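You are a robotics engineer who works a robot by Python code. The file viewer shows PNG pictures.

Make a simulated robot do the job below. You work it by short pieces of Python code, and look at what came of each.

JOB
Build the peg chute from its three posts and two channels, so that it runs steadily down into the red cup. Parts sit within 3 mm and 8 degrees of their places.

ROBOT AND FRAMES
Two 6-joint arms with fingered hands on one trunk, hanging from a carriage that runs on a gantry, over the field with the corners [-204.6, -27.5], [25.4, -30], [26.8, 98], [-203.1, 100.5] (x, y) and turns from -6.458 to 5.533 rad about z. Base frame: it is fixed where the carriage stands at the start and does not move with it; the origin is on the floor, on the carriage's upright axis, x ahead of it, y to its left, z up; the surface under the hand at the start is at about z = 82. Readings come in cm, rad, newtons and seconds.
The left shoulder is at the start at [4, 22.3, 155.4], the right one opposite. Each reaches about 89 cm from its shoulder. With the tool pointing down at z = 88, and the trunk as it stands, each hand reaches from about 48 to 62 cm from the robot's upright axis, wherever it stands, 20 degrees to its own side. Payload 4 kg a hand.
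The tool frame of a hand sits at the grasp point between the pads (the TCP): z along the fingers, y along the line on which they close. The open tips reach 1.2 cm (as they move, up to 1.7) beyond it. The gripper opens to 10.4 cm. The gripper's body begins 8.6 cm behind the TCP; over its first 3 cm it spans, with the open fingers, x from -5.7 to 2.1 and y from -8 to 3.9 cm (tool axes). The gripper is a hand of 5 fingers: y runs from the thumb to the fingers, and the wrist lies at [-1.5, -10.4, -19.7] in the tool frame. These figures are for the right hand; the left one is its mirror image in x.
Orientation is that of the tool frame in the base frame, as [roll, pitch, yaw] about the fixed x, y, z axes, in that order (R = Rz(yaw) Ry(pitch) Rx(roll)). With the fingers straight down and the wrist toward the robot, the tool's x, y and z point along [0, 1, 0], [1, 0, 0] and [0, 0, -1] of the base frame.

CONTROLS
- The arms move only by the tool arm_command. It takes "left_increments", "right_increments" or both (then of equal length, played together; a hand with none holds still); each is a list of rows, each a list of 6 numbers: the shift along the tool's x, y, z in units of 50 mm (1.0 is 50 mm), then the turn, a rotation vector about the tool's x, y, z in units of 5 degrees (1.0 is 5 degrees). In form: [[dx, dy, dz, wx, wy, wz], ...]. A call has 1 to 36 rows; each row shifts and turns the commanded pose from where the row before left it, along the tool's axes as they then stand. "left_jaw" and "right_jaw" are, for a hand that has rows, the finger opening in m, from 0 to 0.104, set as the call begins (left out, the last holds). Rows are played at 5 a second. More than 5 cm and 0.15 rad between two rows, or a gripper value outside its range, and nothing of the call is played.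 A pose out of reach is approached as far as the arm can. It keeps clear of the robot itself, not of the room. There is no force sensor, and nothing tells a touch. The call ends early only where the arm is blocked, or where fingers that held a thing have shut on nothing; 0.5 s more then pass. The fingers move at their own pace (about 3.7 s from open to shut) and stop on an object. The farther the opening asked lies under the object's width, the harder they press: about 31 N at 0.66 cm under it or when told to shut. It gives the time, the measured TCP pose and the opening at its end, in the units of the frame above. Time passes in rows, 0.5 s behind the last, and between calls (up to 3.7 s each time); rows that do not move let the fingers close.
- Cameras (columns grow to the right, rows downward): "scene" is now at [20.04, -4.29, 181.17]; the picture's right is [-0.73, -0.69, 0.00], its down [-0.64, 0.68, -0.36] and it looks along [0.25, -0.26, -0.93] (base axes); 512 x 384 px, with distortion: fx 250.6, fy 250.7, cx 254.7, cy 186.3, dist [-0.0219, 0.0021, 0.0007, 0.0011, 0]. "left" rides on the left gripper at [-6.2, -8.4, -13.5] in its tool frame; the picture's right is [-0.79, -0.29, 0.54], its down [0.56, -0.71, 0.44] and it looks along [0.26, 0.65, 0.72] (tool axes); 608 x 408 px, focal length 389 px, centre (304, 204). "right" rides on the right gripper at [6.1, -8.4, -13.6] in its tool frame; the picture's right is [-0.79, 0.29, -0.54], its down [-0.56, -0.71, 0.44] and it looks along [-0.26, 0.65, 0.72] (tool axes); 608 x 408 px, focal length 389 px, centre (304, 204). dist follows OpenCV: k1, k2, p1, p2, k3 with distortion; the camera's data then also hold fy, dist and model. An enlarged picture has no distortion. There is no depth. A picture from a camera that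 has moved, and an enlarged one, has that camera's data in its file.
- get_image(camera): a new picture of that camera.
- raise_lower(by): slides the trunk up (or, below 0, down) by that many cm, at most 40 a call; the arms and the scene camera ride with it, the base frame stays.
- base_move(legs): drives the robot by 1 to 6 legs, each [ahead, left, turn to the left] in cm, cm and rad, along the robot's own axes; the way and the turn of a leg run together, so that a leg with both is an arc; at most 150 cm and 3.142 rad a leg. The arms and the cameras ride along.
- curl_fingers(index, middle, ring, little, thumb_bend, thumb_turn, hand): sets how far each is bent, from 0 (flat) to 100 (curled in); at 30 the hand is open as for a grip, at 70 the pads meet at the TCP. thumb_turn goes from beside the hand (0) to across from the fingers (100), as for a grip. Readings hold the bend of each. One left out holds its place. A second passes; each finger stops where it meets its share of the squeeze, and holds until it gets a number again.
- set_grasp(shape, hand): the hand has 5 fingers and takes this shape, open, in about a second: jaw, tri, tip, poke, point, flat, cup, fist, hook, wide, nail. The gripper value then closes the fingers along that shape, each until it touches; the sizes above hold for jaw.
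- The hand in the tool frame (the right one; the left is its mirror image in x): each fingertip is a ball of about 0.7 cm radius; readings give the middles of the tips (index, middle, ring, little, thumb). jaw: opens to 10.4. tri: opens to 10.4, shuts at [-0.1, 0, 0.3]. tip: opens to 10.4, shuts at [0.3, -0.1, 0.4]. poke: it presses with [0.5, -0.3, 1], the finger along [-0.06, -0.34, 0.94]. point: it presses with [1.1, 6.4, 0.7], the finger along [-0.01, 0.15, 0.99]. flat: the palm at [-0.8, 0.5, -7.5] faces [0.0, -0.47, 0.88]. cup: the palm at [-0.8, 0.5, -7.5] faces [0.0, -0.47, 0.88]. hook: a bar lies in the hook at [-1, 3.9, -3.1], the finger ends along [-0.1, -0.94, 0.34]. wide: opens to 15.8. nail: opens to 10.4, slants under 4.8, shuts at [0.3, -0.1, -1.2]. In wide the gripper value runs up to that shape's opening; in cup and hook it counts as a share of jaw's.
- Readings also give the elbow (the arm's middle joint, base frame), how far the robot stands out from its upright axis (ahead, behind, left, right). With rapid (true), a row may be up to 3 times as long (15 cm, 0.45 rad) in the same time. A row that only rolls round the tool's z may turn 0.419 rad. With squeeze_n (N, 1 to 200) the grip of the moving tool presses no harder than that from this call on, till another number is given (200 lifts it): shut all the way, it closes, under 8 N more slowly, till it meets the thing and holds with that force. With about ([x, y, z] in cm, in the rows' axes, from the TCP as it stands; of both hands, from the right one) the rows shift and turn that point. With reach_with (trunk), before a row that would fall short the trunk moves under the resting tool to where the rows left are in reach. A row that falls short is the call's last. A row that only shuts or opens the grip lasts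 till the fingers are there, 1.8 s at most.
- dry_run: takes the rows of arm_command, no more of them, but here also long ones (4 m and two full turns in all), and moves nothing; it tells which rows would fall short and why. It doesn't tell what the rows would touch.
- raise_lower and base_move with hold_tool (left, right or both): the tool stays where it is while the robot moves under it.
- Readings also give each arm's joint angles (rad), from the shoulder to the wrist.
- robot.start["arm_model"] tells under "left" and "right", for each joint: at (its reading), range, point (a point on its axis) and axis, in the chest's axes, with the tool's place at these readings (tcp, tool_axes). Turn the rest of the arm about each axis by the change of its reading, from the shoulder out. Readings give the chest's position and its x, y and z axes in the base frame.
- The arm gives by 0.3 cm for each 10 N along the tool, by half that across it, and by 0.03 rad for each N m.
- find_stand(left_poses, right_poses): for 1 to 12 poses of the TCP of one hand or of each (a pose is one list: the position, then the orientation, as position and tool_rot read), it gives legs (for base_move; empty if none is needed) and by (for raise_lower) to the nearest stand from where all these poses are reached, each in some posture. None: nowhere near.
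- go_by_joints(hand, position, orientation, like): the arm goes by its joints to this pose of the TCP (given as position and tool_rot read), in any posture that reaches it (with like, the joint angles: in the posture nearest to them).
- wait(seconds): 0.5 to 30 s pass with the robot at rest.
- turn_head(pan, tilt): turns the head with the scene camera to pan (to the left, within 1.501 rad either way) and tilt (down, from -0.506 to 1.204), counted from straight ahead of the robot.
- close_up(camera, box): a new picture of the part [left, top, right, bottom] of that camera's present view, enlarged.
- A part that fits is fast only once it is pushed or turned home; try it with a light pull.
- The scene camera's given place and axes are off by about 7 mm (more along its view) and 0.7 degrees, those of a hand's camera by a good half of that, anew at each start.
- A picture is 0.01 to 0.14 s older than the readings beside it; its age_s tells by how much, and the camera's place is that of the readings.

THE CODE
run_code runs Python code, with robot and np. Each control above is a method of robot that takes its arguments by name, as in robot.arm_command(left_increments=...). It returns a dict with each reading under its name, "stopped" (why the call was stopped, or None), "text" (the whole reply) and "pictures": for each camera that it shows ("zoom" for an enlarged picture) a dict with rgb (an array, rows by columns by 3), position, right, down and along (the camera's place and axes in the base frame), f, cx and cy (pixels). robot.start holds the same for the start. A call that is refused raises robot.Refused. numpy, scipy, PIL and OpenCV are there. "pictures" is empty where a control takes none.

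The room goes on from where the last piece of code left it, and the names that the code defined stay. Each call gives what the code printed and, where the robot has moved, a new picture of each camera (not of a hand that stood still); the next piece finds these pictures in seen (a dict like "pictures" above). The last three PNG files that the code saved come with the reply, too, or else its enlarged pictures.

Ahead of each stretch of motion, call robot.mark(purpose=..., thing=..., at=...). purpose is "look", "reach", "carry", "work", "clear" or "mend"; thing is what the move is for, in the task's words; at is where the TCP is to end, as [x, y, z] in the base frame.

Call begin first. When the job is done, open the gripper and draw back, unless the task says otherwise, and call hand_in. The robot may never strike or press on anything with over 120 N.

Request:
begin()

```text
The code runs in /workdir/runs/start0.
clock: 0.0
left_position: [59.26, 42.45, 107.36]
left_tool_rot: [3.14, -0.001, 1.572]
left_gripper_width: 10.36
left_shape: jaw
left_bend: [30.0, 30.0, 30.0, 30.0, 30.0, 98.0]
left_fingertips: [[-1.17, 5.87, 0.36], [1.07, 5.93, 0.39], [3.07, 5.9, -0.01], [5.48, 5.51, -1.77], [0.0, -5.92, 0.11]]
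left_joint angles: [0.37, 0.349, 0.0, 1.314, 0.387, -1.056, -0.099]
left_elbow: [18.26, 33.97, 126.36]
right_position: [27.11, -35.87, 112.0]
right_tool_rot: [-3.141, 0.0, 1.57]
right_gripper_width: 10.36
right_shape: jaw
right_bend: [30.0, 30.0, 30.0, 30.0, 30.0, 98.0]
right_fingertips: [[1.09, 5.85, 0.29], [-1.04, 5.88, 0.44], [-3.12, 5.9, 0.0], [-5.49, 5.56, -1.86], [-0.09, -5.85, 0.13]]
right_joint angles: [-0.948, 0.929, 0.0, 2.374, -0.024, -0.789, 0.946]
right_elbow: [-11.16, -49.88, 140.94]
trunk travel left (down, up): [-72.7, 7.3]
robot x, y, heading: [-0.08, -0.08, -0.001]
stands out: [66.8, 18.7, 48.7, 58.1]
chest position: [-0.07, -0.08, 155.42]
chest axes: [[1.0, 0.0, 0.0], [0.0, 1.0, 0.0], [0.0, 0.0, 1.0]]
head pan, tilt: [-0.815, 1.201]
at 0 s; pictures: scene, right, left
```

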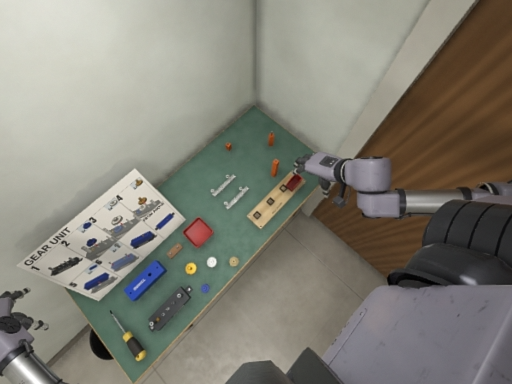

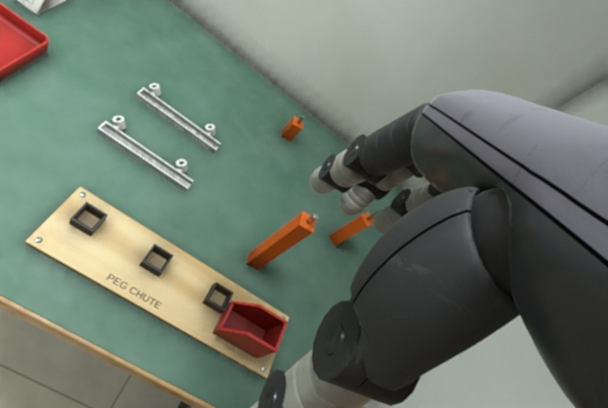

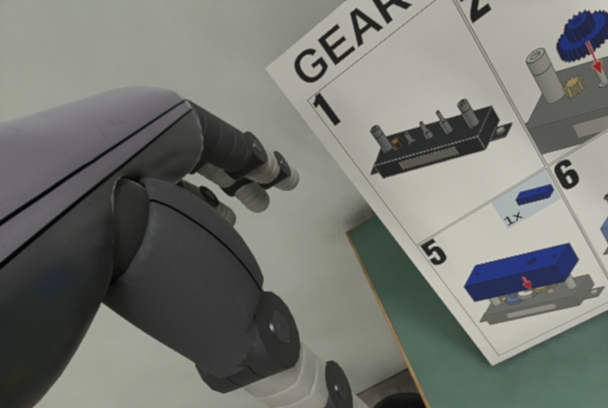

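```python
import json
from PIL import Image
s=robot.start
print(s.keys())
for k,p in s['pictures'].items():
    print(k,{a:b for a,b in p.items() if a!='rgb'})
print(s['arm_model'])
z1=robot.close_up(camera='scene',box=[200,120,320,240])
print(z1['text'])
print({a:b for a,b in z1['pictures']['zoom'].items() if a!='rgb'}, z1['pictures']['zoom']['rgb'].shape)
z2=robot.close_up(camera='right',box=[80,70,240,200])
z3=robot.close_up(camera='right',box=[20,170,320,390])
```

```text
dict_keys(['stopped', 'text', 'clock', 'left_position', 'left_tool_rot', 'left_gripper_width', 'left_shape', 'left_bend', 'left_fingertips', 'left_joint angles', 'left_elbow', 'right_position', 'right_tool_rot', 'right_gripper_width', 'right_shape', 'right_bend', 'right_fingertips', 'right_joint angles', 'right_elbow', 'trunk travel left (down, up)', 'robot x, y, heading', 'stands out', 'chest position', 'chest axes', 'head pan, tilt', 'pictures', 'arm_model'])
scene {'position': array([ 20.04,  -4.29, 181.17]), 'right': array([-0.7273, -0.6863,  0.    ]), 'down': array([-0.6396,  0.6779, -0.3624]), 'along': array([ 0.2487, -0.2636, -0.932 ]), 'f': 250.6, 'cx': 254.7, 'cy': 186.3, 'fy': 250.7, 'dist': array([-0.0219,  0.0021,  0.0007,  0.0011,  0.    ]), 'model': 'radial', 'age_s': 0.047}
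right {'position': array([ 18.6 , -29.48, 125.84]), 'right': array([ 0.2894, -0.7892,  0.5418]), 'down': array([-0.7042, -0.5589, -0.438 ]), 'along': array([ 0.6484, -0.2548, -0.7174]), 'f': 389.0, 'cx': 304.0, 'cy': 204.0, 'age_s': 0.034}
left {'position': array([ 50.95,  36.21, 120.89]), 'right': array([-0.2885, -0.7889, -0.5425]), 'down': array([-0.7049,  0.5585, -0.4373]), 'along': array([ 0.648 ,  0.2562, -0.7172]), 'f': 389.0, 'cx': 304.0, 'cy': 204.0, 'age_s': 0.023}
{'left': {'at': [0.36949, 0.34907, 0.0, 1.31511, 0.38764, -1.05558, -0.09948], 'range': [[-1.15192, 2.96706], [-0.40143, 2.56563], [0.0, 0.0], [0.03491, 2.51327], [-2.86234, 2.86234], [-2.00713, 2.00713], [-3.00197, 3.00197]], 'point': [[4.0, 15.24, 0.0], [4.0, 22.3, 0.0], [7.5, 25.83, -9.04], [18.5, 34.07, -29.06], [28.55, 35.93, -30.64], [48.8, 43.97, -28.33], [52.11, 43.97, -32.72]], 'axis': [[0.0, -1.0, 0.0], [0.9325, 0.0, 0.3612], [0.0, 0.0, 0.0], [0.1236, -0.9397, -0.319], [-0.988, -0.0865, -0.1278], [0.0794, -0.9951, 0.0597], [-0.602, -0.0001, 0.7985]], 'slides': [False, False, False, False, False, False, False], 'tcp': [59.25, 42.47, -48.05], 'tool_axes': [[-0.0002, 1.0, 0.0], [1.0, 0.0002, 0.0002], [0.0002, 0.0, -1.0]]}, 'right': {'at': [-0.94789, 0.92817, 0.0, 2.37417, -0.02531, -0.78906, 0.94562], 'range': [[-1.15192, 2.96706], [-0.40143, 2.56563], [0.0, 0.0], [0.03491, 2.51327], [-2.86234, 2.86234], [-2.00713, 2.00713], [-3.00197, 3.00197]], 'point': [[4.0, -15.23, 0.0], [4.0, -22.3, 0.0], [-1.03, -30.56, -3.61], [-10.98, -49.85, -14.49], [-3.27, -45.84, -20.08], [16.65, -37.4, -23.59], [19.96, -37.39, -27.98]], 'axis': [[0.0, -1.0, 0.0], [-0.5834, 0.0, 0.8122], [0.0, 0.0, 0.0], [0.6502, -0.5993, 0.467], [0.7553, 0.5761, -0.3123], [0.6479, -0.585, 0.4878], [0.6019, 0.0008, -0.7986]], 'slides':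 [False, False, False, False, False, False, False], 'tcp': [27.09, -35.88, -43.31], 'tool_axes': [[-0.0006, 1.0, 0.0005], [1.0, 0.0006, 0.0001], [0.0001, 0.0005, -1.0]]}}
3.19 times; it has an f, cx and cy of its own
{'position': array([ 20.04,  -4.29, 181.17]), 'right': array([-0.7273, -0.6863,  0.    ]), 'down': array([-0.6396,  0.6779, -0.3624]), 'along': array([ 0.2487, -0.2636, -0.932 ]), 'f': 800.0, 'cx': 239.0, 'cy': 212.2, 'age_s': 0.047} (384, 512, 3)
at 0 s; pictures: 002_zoom.png, 003_zoom.png, 004_zoom.png
```

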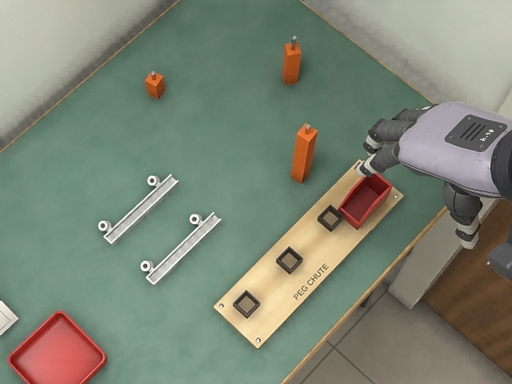

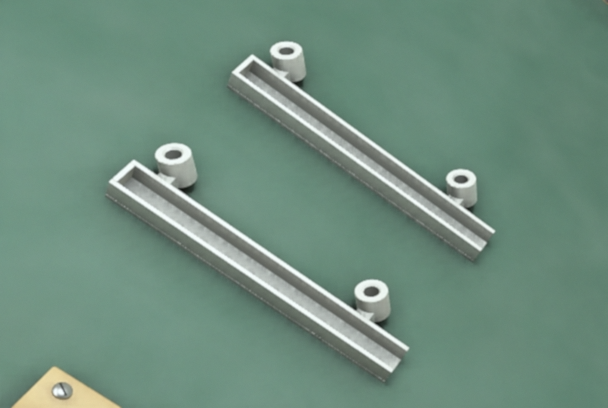

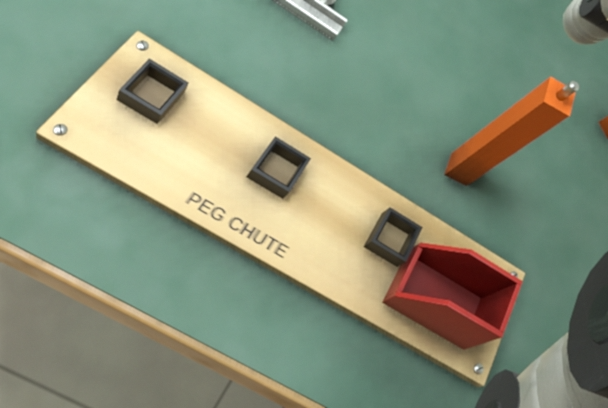

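```python
import cv2
Z={}
def zoom(name,cam,box,save=True):
    z=robot.close_up(camera=cam,box=box)['pictures']['zoom']
    Z[name]=z
    if save: Image.fromarray(z['rgb']).save(name+'.png')
    return z
zoom('r_chA','right',[95,115,197,195])
zoom('r_chB','right',[130,78,230,156])
zoom('s_ch','scene',[195,162,270,220])
for k in Z: print(k,Z[k]['f'],Z[k]['rgb'].shape)
```

```text
r_chA 1983.9 (408, 608, 3)
r_chB 2034.8 (408, 608, 3)
s_ch 1656.8 (384, 512, 3)
at 0 s; pictures: r_chA.png, r_chB.png, s_ch.png
```

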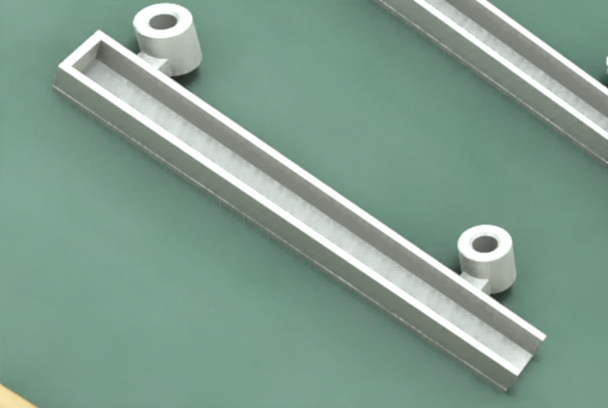

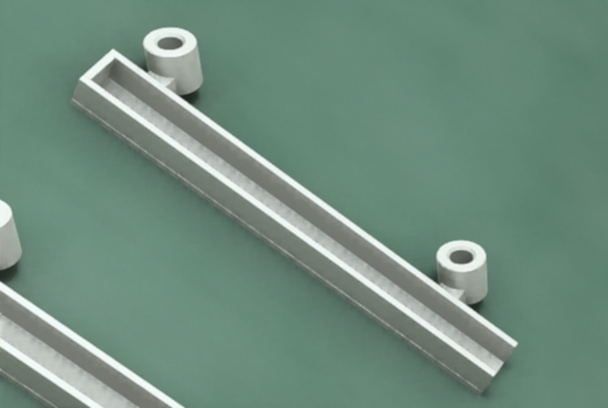

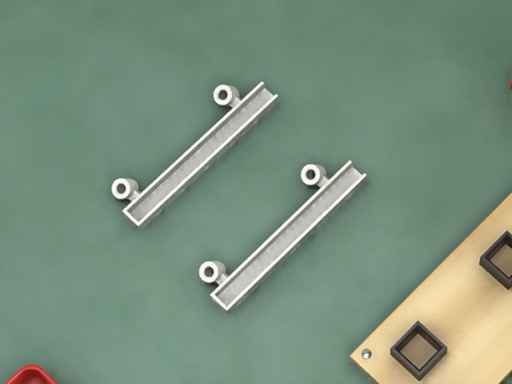

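```python
zoom('r_p1','right',[232,202,334,274])
zoom('r_p2','right',[300,195,402,263])
zoom('r_p3','right',[242,95,344,163])
```

```text
at 0 s; pictures: r_p1.png, r_p2.png, r_p3.png
```

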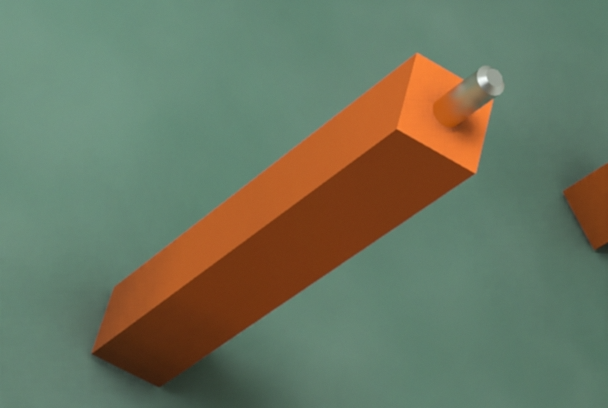

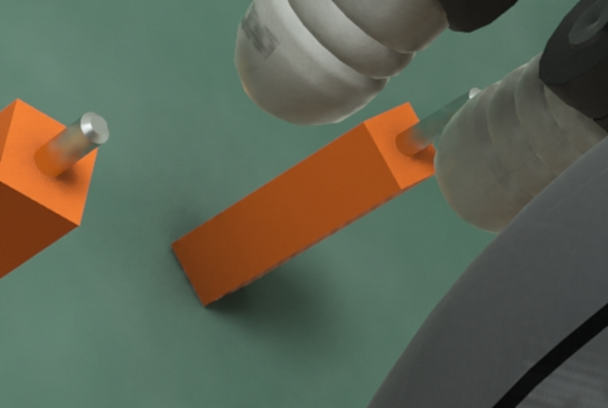

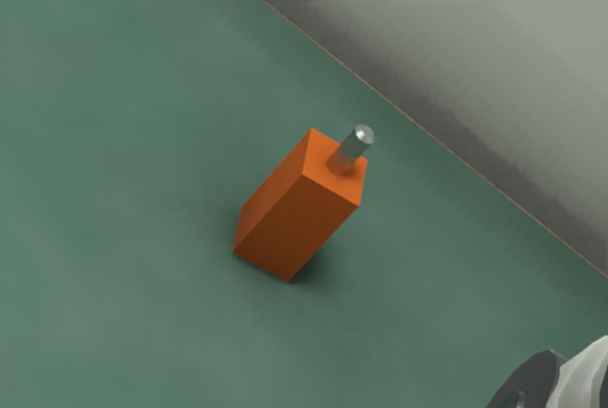

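```python
zoom('s_p12','scene',[232,124,317,188])
zoom('s_p3','scene',[205,115,290,179])
zoom('s_b','scene',[235,166,320,230])
```

```text
at 0 s; pictures: s_p12.png, s_p3.png, s_b.png
```

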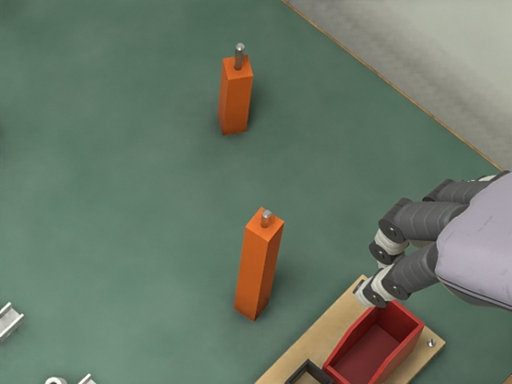

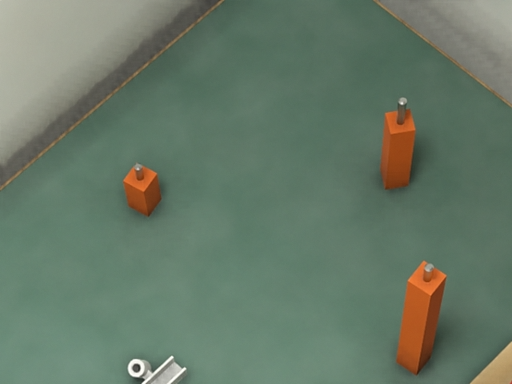

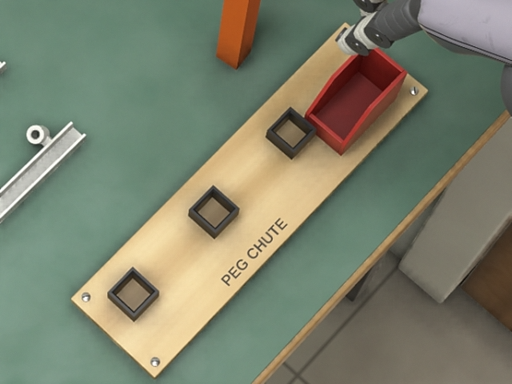

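```python
np.set_printoptions(precision=3,suppress=True,linewidth=160)
from scipy.spatial.transform import Rotation as Rot
from scipy.optimize import least_squares
def ray(p,u,v):
    d=p['right']*(u-p['cx'])/p['f']+p['down']*(v-p['cy'])/p.get('fy',p['f'])+p['along']
    return np.array(p['position'],float),d/np.linalg.norm(d)
def onz(p,u,v,z):
    o,d=ray(p,u,v); return o+d*(z-o[2])/d[2]
def proj(p,X):
    X=np.atleast_2d(X)-p['position']
    zz=X@p['along']
    return np.stack([p['cx']+p['f']*(X@p['right'])/zz,p['cy']+p['f']*(X@p['down'])/zz],1)
def tri(obs):
    A=np.zeros((3,3));b=np.zeros(3);rs=[]
    for p,u,v in obs:
        if isinstance(p,str): p=Z[p]
        o,d=ray(p,u,v);M=np.eye(3)-np.outer(d,d);A+=M;b+=M@o;rs.append((o,M))
    X=np.linalg.solve(A,b)
    return X,[round(float(np.linalg.norm(M@(X-o))),2) for o,M in rs]
Z['s0']=z1['pictures']['zoom'];Z['r_b']=z3['pictures']['zoom']
pts={
'p1pin':[('r_p1',490,80),('s_p12',267,213)],
'p1t_a':[('r_p1',397,129),('s_p12',268,240)],
'p1t_b':[('r_p1',417,53),('s_p12',246,226)],
'p1t_c':[('r_p1',475,174),('s_p12',284,221)],
'p1b_a':[('r_p1',92,353),('s_p12',253,321)],
'p1b_b':[('r_p1',113,288),('s_p12',235,307)],
'p2pin':[('r_p2',477,95),('s_p12',240,46)],
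'p2t_a':[('r_p2',364,122),('s_p12',226,80)],
'p2t_b':[('r_p2',402,189),('s_p12',252,76)],
'p2b_a':[('r_p2',172,246),('s_p12',222,134)],
'p2b_b':[('r_p2',205,306),('s_p12',246,131)],
'p3pin':[('r_p3',364,133),('s_p3',138,167)],
'p3t_a':[('r_p3',302,175),('s_p3',145,193)],
'p3b_a':[('r_p3',233,252),('s_p3',148,215)],
'bd1':[('r_b',138,31),('s_b',71,298)],
'bd2':[('r_b',37,131),('s_b',155,377)],
'bd3':[('r_b',485,384),('s_b',428,91)],
'sc1':[('r_b',142,45),('s_b',86,297)],
'sc2':[('r_b',60,129),('s_b',155,362)],
'sc3':[('r_b',478,369),('s_b',414,91)],
'so1':[('r_b',153,86),('s_b',133,292)],
'so2':[('r_b',282,162),('s_b',214,210)],
'so3':[('r_b',396,232),('s_b',290,131)],
'A1':[('r_chA',163,21),('s_ch',209,271)],
'A2':[('r_chA',485,243),('s_ch',311,174)],
'B1':[('r_chB',170,43),('s_ch',122,188)],
'B2':[('r_chB',461,256),('s_ch',223,94)],
'Ac1':[('r_chA',101,31),('s_ch',211,294)],
'Ac2':[('r_chA',58,67),('s_ch',226,310)],
'Ac3':[('r_chA',546,337),('s_ch',350,161)],
'Ac4':[('r_chA',514,378),('s_ch',366,176)],
'Bc1':[('r_chB',113,49),('s_ch',123,211)],
'Bc2':[('r_chB',79,79),('s_ch',138,226)],
'Bc3':[('r_chB',518,345),('s_ch',262,82)],
'Bc4':[('r_chB',493,378),('s_ch',277,96)],
}
for k,o in pts.items(): print(k,*tri(o))
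```

```text
p1pin [ 43.862 -41.31   97.45 ] [0.06, 0.06]
p1t_a [ 42.989 -40.6    95.877] [0.07, 0.07]
p1t_b [ 44.613 -40.326  96.049] [0.06, 0.06]
p1t_c [ 43.149 -42.331  95.873] [0.05, 0.05]
p1b_a [ 42.874 -40.428  83.448] [0.04, 0.04]
p1b_b [ 44.442 -40.205  83.702] [0.1, 0.1]
p2pin [ 54.87  -51.438  93.442] [0.04, 0.04]
p2t_a [ 54.815 -50.296  90.681] [0.07, 0.07]
p2t_b [ 53.659 -51.695  90.8  ] [0.04, 0.04]
p2b_a [ 54.789 -50.362  83.117] [0.0, 0.0]
p2b_b [ 53.567 -51.654  83.37 ] [0.01, 0.01]
p3pin [ 66.696 -37.078  88.718] [0.06, 0.06]
p3t_a [ 65.496 -36.416  87.351] [0.07, 0.07]
p3b_a [ 65.831 -36.506  83.536] [0.01, 0.01]
bd1 [ 39.571 -20.346  84.611] [0.0, 0.0]
bd2 [ 31.981 -20.283  84.854] [0.05, 0.05]
bd3 [ 31.744 -47.864  84.788] [0.06, 0.06]
sc1 [ 38.869 -21.047  84.797] [0.01, 0.01]
sc2 [ 32.631 -20.995  84.837] [0.03, 0.03]
sc3 [ 32.521 -47.422  84.176] [0.11, 0.11]
so1 [ 36.599 -23.147  86.04 ] [0.03, 0.03]
so2 [ 36.514 -30.908  86.202] [0.01, 0.01]
so3 [ 36.55  -38.66   85.907] [0.05, 0.05]
A1 [ 49.347 -18.172  85.047] [0.02, 0.02]
A2 [ 49.247 -26.901  85.04 ] [0.0, 0.0]
B1 [ 57.118 -18.247  85.078] [0.05, 0.05]
B2 [ 57.121 -26.969  84.972] [0.01, 0.01]
Ac1 [ 48.338 -17.306  84.713] [0.05, 0.05]
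Ac2 [ 46.981 -17.226  84.555] [0.02, 0.02]
Ac3 [ 48.248 -29.337  84.551] [0.03, 0.03]
Ac4 [ 46.848 -29.309  84.397] [0.0, 0.0]
Bc1 [ 56.123 -17.324  84.722] [0.07, 0.07]
Bc2 [ 54.762 -17.286  84.621] [0.06, 0.06]
Bc3 [ 56.127 -29.425  84.472] [0.06, 0.06]
Bc4 [ 54.773 -29.405  84.365] [0.05, 0.05]
at 0 s; pictures: none, as the robot has not moved
```

```python
from PIL import ImageDraw
def RM(rpy): return Rot.from_euler('xyz',rpy).as_matrix()
def toolpose(r): return np.array(r['right_position'],float),RM(r['right_tool_rot'])
p0,R0=toolpose(s)
pc=s['pictures']['right']
print('cam in tool',R0.T@(pc['position']-p0),R0.T@pc['right'],R0.T@pc['down'],R0.T@pc['along'])
print(s['right_position'],s['right_tool_rot'])
tips=np.array(s['right_fingertips'])@R0.T+p0
def overlay_tips(z,tips,name,k=2):
    im=Image.fromarray(z['rgb']).resize((z['rgb'].shape[1]*k,z['rgb'].shape[0]*k),Image.BICUBIC);d=ImageDraw.Draw(im)
    for t in tips:
        u,v=proj(z,t)[0];r=0.7*z['f']/((t-z['position'])@z['along'])
        d.ellipse([(u-r)*k,(v-r)*k,(u+r)*k,(v+r)*k],outline=(255,0,0))
    im.save(name)
z=zoom('r_tips','right',[295,150,415,235],False);overlay_tips(z,tips,'o1.png')
z=zoom('s_tips','scene',[285,145,360,201],False);overlay_tips(z,tips,'o2.png')
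sc=s['pictures']['scene']
def undist(p,u,v):
    K=np.array([[p['f'],0,p['cx']],[0,p['fy'],p['cy']],[0,0,1]])
    return cv2.undistortPoints(np.array([[[u,v]]],float),K,p['dist'],P=K)[0,0]
for n,(u,v) in dict(corner=(255,105),rw=(300,141),bw=(180,168),fl=(133,382),bl=(66,290),fe=(300,208),sh1=(98,300),sh2=(186,221)).items():
    print(n,onz(sc,*undist(sc,u,v),82.5))
lc=s['pictures']['left']
print(tri([(sc,*undist(sc,17,266)),(lc,266,66)]),tri([(sc,*undist(sc,98,300)),(lc,492,365)]))
Image.fromarray(sc['rgb']).resize((1280,960),Image.BICUBIC).save('o3.png')
```

```text
cam in tool [  6.383  -8.523 -13.835] [-0.789  0.29  -0.542] [-0.559 -0.703  0.438] [-0.254  0.649  0.717]
[27.11, -35.87, 112.0] [-3.141, 0.0, 1.57]
corner [ 75.3   -63.051  82.5  ]
rw [ 46.559 -62.422  82.5  ]
bw [ 75.949 -16.064  82.5  ]
fl [28.221 45.422 82.5  ]
bl [68.958 45.513 82.5  ]
fe [ 26.375 -37.986  82.5  ]
sh1 [57.446 39.112 82.5  ]
sh2 [56.197 -2.372 82.5  ]
(array([ 71.575,  38.901, 109.232]), [0.44, 0.44]) (array([58.388, 39.984, 80.373]), [0.15, 0.15])
at 0 s; pictures: o1.png, o2.png, o3.png
```

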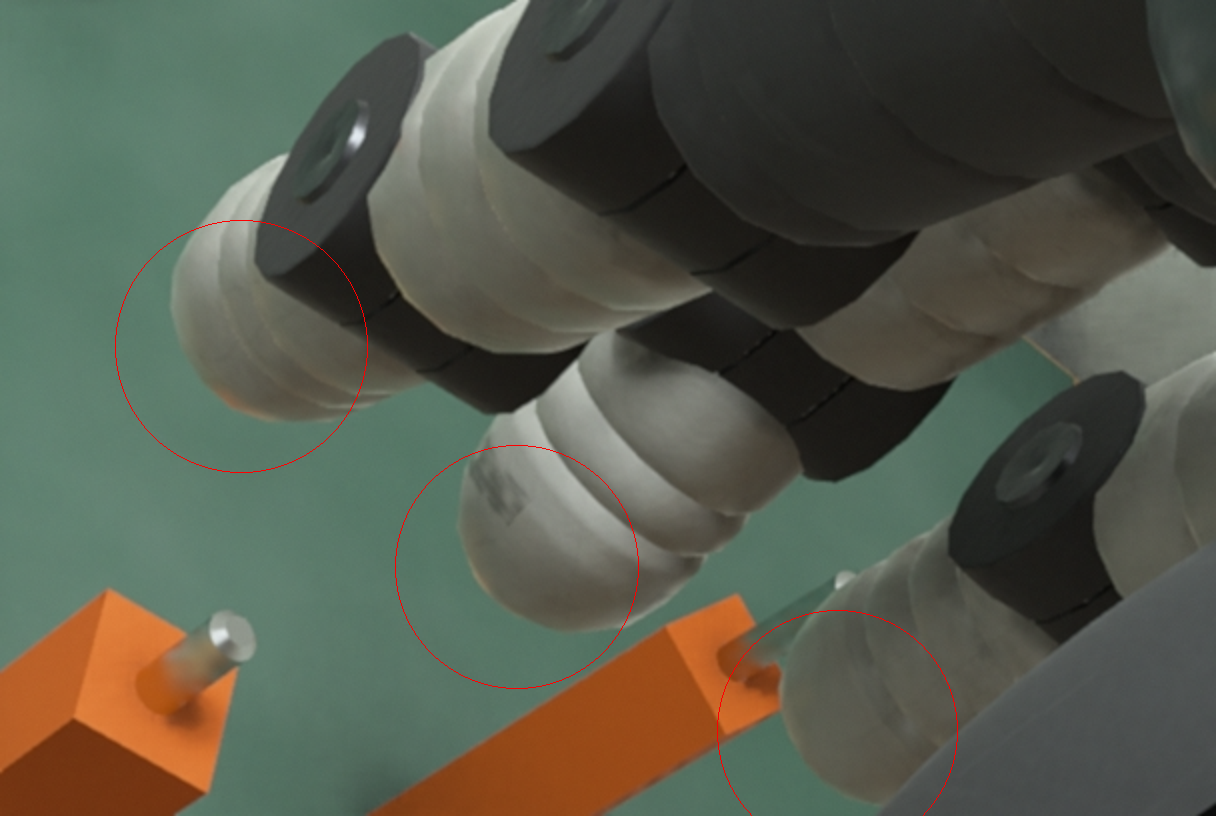

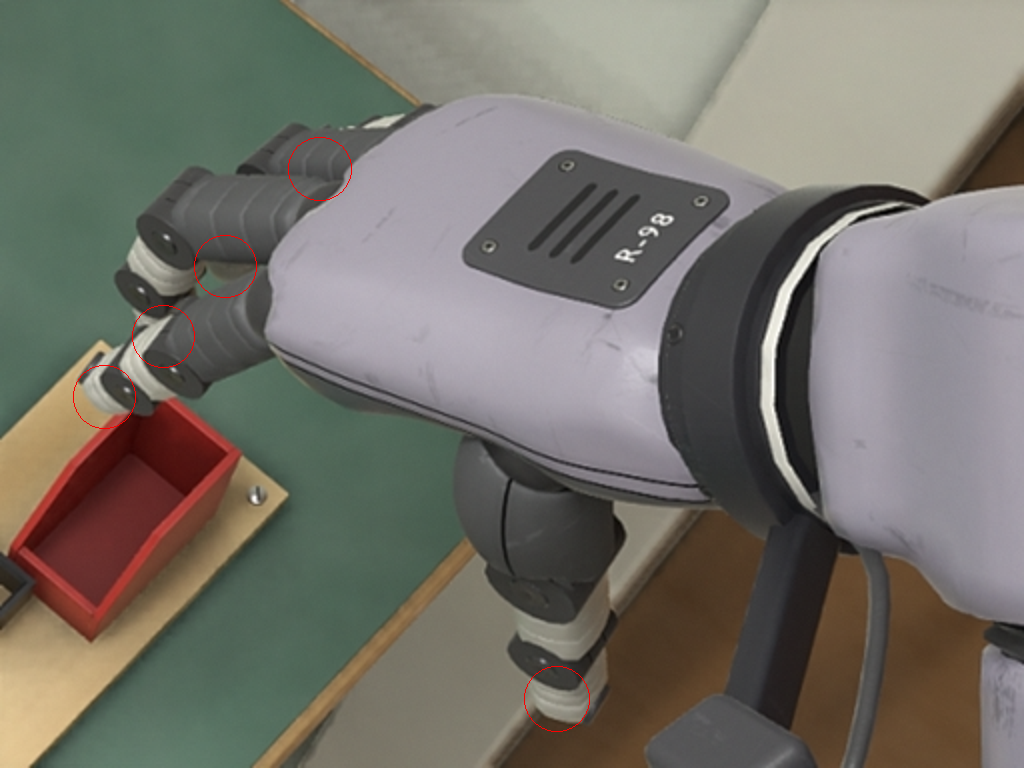

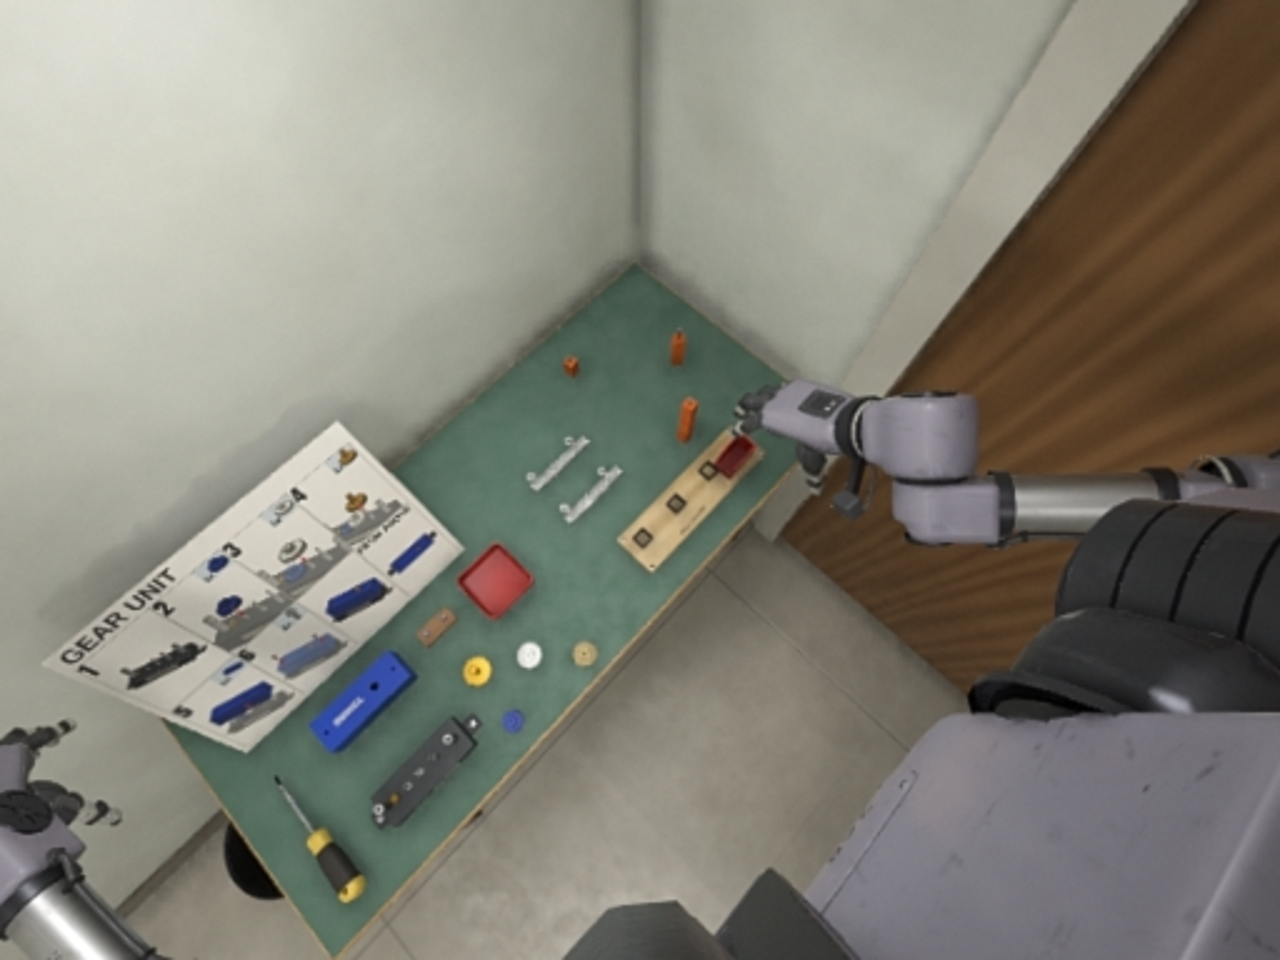

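```python
AM=s['arm_model']['right']
def fk(q,am=AM):
    R=np.eye(3);t=np.zeros(3);P=[]
    for i in range(7):
        a=np.array(am['axis'][i],float);p=np.array(am['point'][i],float)
        P.append(R@p+t)
        if np.linalg.norm(a)<.5: continue
        Ri=Rot.from_rotvec(a/np.linalg.norm(a)*(q[i]-am['at'][i])).as_matrix()
        t=t+R@(p-Ri@p);R=R@Ri
    return R@np.array(am['tcp'])+t,R@np.array(am['tool_axes']).T,P
idx=[0,1,3,4,5,6]
def ik(p,R,q0,am=AM):
    lo=np.array([am['range'][i][0] for i in idx]);hi=np.array([am['range'][i][1] for i in idx])
    def f(x):
        q=np.zeros(7);q[idx]=x;pp,RR,_=fk(q,am)
        return np.r_[pp-p,20*Rot.from_matrix(RR@R.T).as_rotvec()]
    r=least_squares(f,np.clip(np.array(q0)[idx],lo+1e-3,hi-1e-3),bounds=(lo,hi))
    q=np.zeros(7);q[idx]=r.x
    return q,np.linalg.norm(r.fun),min((r.x-lo).min(),(hi-r.x).min())
RD=np.array([[0,1,0],[1,0,0],[0,0,-1.]])
def Rz(a): return Rot.from_euler('z',a,degrees=True).as_matrix()
def Rx(a): return Rot.from_euler('x',a,degrees=True).as_matrix()
def Ry(a): return Rot.from_euler('y',a,degrees=True).as_matrix()
poses={'p1pre':([44.3,-41.6,100],Rz(9)@RD),'p1':([44.3,-41.6,93.5],Rz(9)@RD),'s1h':([36.9,-23.1,101],RD),'s1':([36.9,-23.1,94.5],RD),
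'p2':([55.6,-52,88.7],Rz(-40)@RD),'s2h':([36.9,-31,97],RD),'p3':([67.7,-37.3,85],Rz(10)@RD),'s3':([36.9,-39,86],RD),
'cA':([48.3,-22.5,83.3],RD),'lo':([35.2,-35,89.5],Rx(25)@RD),'cB':([56.3,-22.5,83.3],RD),'up':([35.2,-27,99],Rx(25)@RD)}
def evalstand(x,y,h,dz):
    print('stand',x,y,h,dz)
    C=np.array([x,y,155.4+dz]);Rc=Rz(h);q=s['right_joint angles']
    for k,(p,R) in poses.items():
        q,e,m=ik(Rc.T@(np.array(p)-C),Rc.T@R,q)
        print('  ',k,q[idx].round(2),'err %.2f margin %.2f'%(e,m),'elbow',(Rc@fk(q)[2][3]+C).round(0))
evalstand(0,0,0,0);evalstand(0,0,0,-20);evalstand(8,0,0,-12);evalstand(12,0,0,-6)
pl=np.array(s['left_position']);Rl=RM(s['left_tool_rot'])
print(Rl.T@(lc['position']-pl))
z=zoom('l_tips','left',[190,150,310,235],False);overlay_tips(z,np.array(s['left_fingertips'])@Rl.T+pl,'o1.png')
```

```text
stand 0 0 0 0
   p1pre [-0.12  0.48  1.64  0.57 -0.88 -0.16] err 0.00 margin 0.87 elbow [  3. -38. 125.]
   p1 [-0.05  0.39  1.4   0.6  -0.74 -0.33] err 0.00 margin 0.79 elbow [  5. -35. 124.]
   s1h [-0.33 -0.16  1.96 -0.1  -0.98 -0.07] err 0.00 margin 0.25 elbow [ -4. -17. 122.]
   s1 [-0.31 -0.12  1.73 -0.1  -0.77 -0.03] err 0.00 margin 0.28 elbow [ -3. -18. 122.]
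   p2 [ 0.62  0.29  0.09 -0.65 -0.19  1.2 ] err 2.15 margin 0.05 elbow [ 26. -32. 130.]
   s2h [-0.32  0.53  1.6  -2.47  0.62  3.  ] err 2.15 margin 0.00 elbow [ -2. -40. 126.]
   p3 [ 0.67  0.19  0.03 -1.36  0.18  1.22] err 9.58 margin 0.00 elbow [ 27. -29. 131.]
   s3 [-0.17  0.44  1.01 -2.01  0.33  2.37] err 0.00 margin 0.64 elbow [  2. -37. 124.]
   cA [ 0.19  0.13  0.75 -2.75  0.31  2.82] err 0.00 margin 0.11 elbow [ 13. -27. 122.]
   lo [-0.21  0.46  1.   -1.41  0.6   2.08] err 0.00 margin 0.86 elbow [  0. -38. 125.]
   cB [ 0.55 -0.05  0.18 -0.42 -0.09  0.41] err 1.52 margin 0.15 elbow [ 25. -20. 128.]
   up [-0.38  0.54  1.56 -1.94  0.59  2.84] err 0.00 margin 0.16 elbow [ -4. -40. 127.]
stand 0 0 0 -20
   p1pre [-0.78  1.75  2.08  0.33 -0.41  1.33] err 0.00 margin 0.37 elbow [ 11. -56. 138.]
   p1 [-1.11  2.09  1.71 -0.94 -0.25  2.89] err 0.00 margin 0.04 elbow [ 21. -52. 140.]
   s1h [-1.07  2.46  2.49 -0.11 -1.03  2.52] err 0.00 margin 0.02 elbow [ 29. -44. 146.]
   s1 [-1.15  2.56  2.35 -0.11 -0.89  2.63] err 2.97 margin 0.00 elbow [ 32. -41. 144.]
   p2 [-1.15  2.26  1.66  0.39 -0.44  2.51] err 7.56 margin 0.00 elbow [ 25. -49. 142.]
   s2h [-1.11  2.04  2.32 -0.23 -0.85  2.19] err 0.00 margin 0.04 elbow [ 19. -53. 139.]
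   p3 [-1.15  2.57  1.5  -0.57 -0.21  3.  ] err 16.27 margin 0.00 elbow [ 32. -41. 144.]
   s3 [-1.15  1.79  1.94 -0.54 -0.39  2.29] err 5.21 margin 0.00 elbow [ 12. -56. 136.]
   cA [-1.15  2.57  1.97 -0.3  -0.47  2.84] err 12.92 margin 0.00 elbow [ 32. -41. 144.]
   lo [-1.15  1.8   1.92 -1.04 -0.32  3.  ] err 3.35 margin 0.00 elbow [ 12. -56. 136.]
   cB [-1.15  2.57  1.84 -0.44 -0.43  3.  ] err 15.28 margin 0.00 elbow [ 32. -41. 144.]
   up [-1.01  1.7   2.25 -0.47 -0.39  2.36] err 0.00 margin 0.14 elbow [  9. -56. 135.]
stand 8 0 0 -12
   p1pre [-0.66  1.1   2.15  0.47 -0.68  0.6 ] err 0.00 margin 0.36 elbow [  5. -53. 129.]
   p1 [-0.48  0.75  2.    0.54 -0.78  0.19] err 0.00 margin 0.51 elbow [  3. -46. 120.]
   s1h [-0.51 -0.32  2.48 -0.13 -1.31 -0.26] err 0.00 margin 0.03 elbow [ -1. -11. 113.]
   s1 [-0.57 -0.24  2.29 -0.09 -1.07 -0.18] err 0.00 margin 0.16 elbow [ -3. -14. 114.]
   p2 [ 0.05  0.44  1.37 -0.   -0.94  0.78] err 0.00 margin 0.84 elbow [ 17. -37. 112.]
   s2h [-0.64  0.28  2.35  0.09 -1.06  0.23] err 0.00 margin 0.16 elbow [ -5. -32. 115.]
   p3 [ 0.44  0.23  0.94  0.47 -0.8  -0.43] err 0.00 margin 0.63 elbow [ 29. -30. 114.]
   s3 [-0.62  0.47  1.92  0.23 -0.63  0.26] err 0.00 margin 0.53 elbow [ -3. -38. 117.]
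   cA [-0.22 -0.13  1.68 -0.12 -0.82 -0.02] err 0.00 margin 0.27 elbow [  8. -18. 109.]
   lo [-0.75  0.75  2.01  0.89 -0.43  0.23] err 0.00 margin 0.40 elbow [ -3. -46. 123.]
   cB [ 0.01 -0.11  1.45 -0.12 -0.82  0.02] err 0.00 margin 0.29 elbow [ 15. -18. 109.]
   up [-0.82  0.68  2.38  0.48 -0.69  0.6 ] err 0.00 margin 0.13 elbow [ -6. -44. 123.]
stand 12 0 0 -6
   p1pre [-0.68  0.87  2.07  0.43 -0.63  0.39] err 0.00 margin 0.44 elbow [  4. -49. 130.]
   p1 [-0.54  0.63  1.89  0.52 -0.65  0.05] err 0.00 margin 0.61 elbow [  4. -43. 124.]
   s1h [-0.7  -0.27  2.37 -0.07 -1.02 -0.22] err 0.00 margin 0.13 elbow [ -3. -13. 122.]
   s1 [-0.69 -0.19  2.15 -0.06 -0.81 -0.15] err 0.00 margin 0.21 elbow [ -3. -16. 121.]
   p2 [-0.02  0.41  1.25 -0.06 -0.75  0.84] err 0.00 margin 0.81 elbow [ 18. -36. 118.]
   s2h [-0.75  0.22  2.21  0.05 -0.81  0.18] err 0.00 margin 0.31 elbow [ -5. -30. 123.]
   p3 [ 0.38  0.22  0.84  0.54 -0.65 -0.53] err 0.00 margin 0.62 elbow [ 31. -30. 119.]
   s3 [-0.63  0.38  1.74  0.25 -0.45  0.14] err 0.00 margin 0.52 elbow [ -0. -35. 122.]
   cA [-0.28 -0.12  1.52 -0.13 -0.6   0.01] err 0.00 margin 0.28 elbow [ 10. -18. 116.]
   lo [-0.73  0.63  1.86  1.11 -0.4  -0.13] err 0.00 margin 0.42 elbow [ -0. -43. 127.]
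   cB [-0.06 -0.1   1.32 -0.13 -0.62  0.04] err 0.00 margin 0.30 elbow [ 17. -19. 115.]
   up [-0.87  0.52  2.25  0.56 -0.59  0.33] err 0.00 margin 0.26 elbow [ -5. -39. 128.]
[ -6.216  -8.296 -13.549]
at 0 s; pictures: o1.png
```

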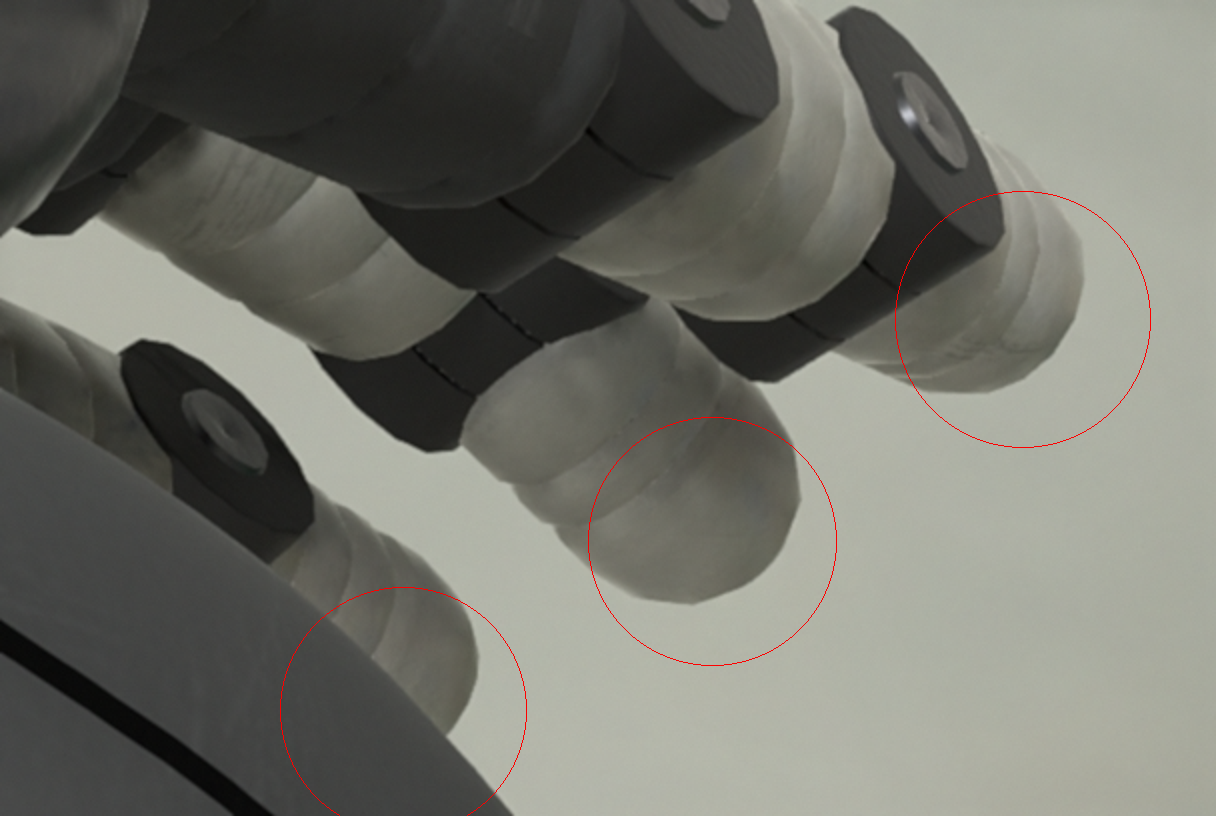

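```python
import time,pickle
def mosaic(cam,box,k=6):
    W,H=(608,408) if cam!='scene' else (512,384)
    f0=389.0 if cam!='scene' else 250.6
    tw,th=W/k,H/k
    l,t,r,b=box; l=max(l,0);t=max(t,0);r=min(r,W);b=min(b,H)
    nx=max(1,int(np.ceil((r-l-tw)/(tw*0.97)))+1);ny=max(1,int(np.ceil((b-t-th)/(th*0.97)))+1)
    xs=np.linspace(l,r-tw,nx) if nx>1 else [min(max((l+r-tw)/2,0),W-tw)]
    ys=np.linspace(t,b-th,ny) if ny>1 else [min(max((t+b-th)/2,0),H-th)]
    T=[]
    m=0.075
    for y in ys:
        for x in xs:
            T.append(robot.close_up(camera=cam,box=[float(x+m*tw),float(y+m*th),float(x+tw-m*tw),float(y+th-m*th)])['pictures']['zoom'])
    F=T[0]['f']
    x0=min(-z['cx']*F/z['f'] for z in T);y0=min(-z['cy']*F/z['f'] for z in T)
    x1=max((W-z['cx'])*F/z['f'] for z in T);y1=max((H-z['cy'])*F/z['f'] for z in T)
    w,h=int(x1-x0),int(y1-y0)
    acc=np.zeros((h,w,3),np.float32);wt=np.zeros((h,w),np.float32)
    ww=np.outer(np.minimum(np.minimum(np.arange(H),np.arange(H)[::-1]),12),np.minimum(np.minimum(np.arange(W),np.arange(W)[::-1]),12)).astype(np.float32)+1e-3
    for z in T:
        a=F/z['f'];M=np.array([[a,0,-z['cx']*a-x0],[0,a,-z['cy']*a-y0]])
        wi=cv2.warpAffine(ww,M,(w,h))
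        acc+=cv2.warpAffine(z['rgb'].astype(np.float32),M,(w,h),borderMode=cv2.BORDER_REPLICATE)*wi[...,None];wt+=wi
    out={a:np.array(T[0][a]) for a in('position','right','down','along')}
    out.update(rgb=np.clip(acc/np.maximum(wt,1e-6)[...,None],0,255).astype(np.uint8),f=F,cx=-x0,cy=-y0,cam=cam)
    return out
t0=time.time()
V={}
V['r0']=mosaic('right',[15,70,400,390]);V['r0']['read']=s
V['s0']=mosaic('scene',[175,120,320,275]);V['s0']['read']=s
print(time.time()-t0, V['r0']['f'], V['s0']['f'], V['r0']['rgb'].shape, V['s0']['rgb'].shape)
def crop(v,X,half=150,k=3,name='c.png',draw=None,hh=None):
    u,w=proj(v,np.array(X,float))[0];hh=hh or half
    l,t=int(u-half),int(w-hh)
    im=Image.fromarray(v['rgb']).crop((l,t,l+2*half,t+2*hh)).resize((int(2*half*k),int(2*hh*k)),Image.BICUBIC)
    if draw is not None:
        d=ImageDraw.Draw(im)
        for P in draw:
            uv=(proj(v,P)-[l,t]+0.5)*k-0.5
            d.line([tuple(a) for a in uv],fill=(0,255,255))
    if name: im.save(name)
    return im,(l,t)
Image.fromarray(V['s0']['rgb']).save('o1.png')
Image.fromarray(V['r0']['rgb']).resize((V['r0']['rgb'].shape[1]//2,V['r0']['rgb'].shape[0]//2)).save('o2.png')
print(crop(V['r0'],[36.6,-23.15,85.6],name='o3.png')[1])
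```

```text
12.28710412979126 2745.9 1761.0 (2186, 2610, 3) (1025, 933, 3)
(313, 859)
at 0 s; pictures: o1.png, o2.png, o3.png
```

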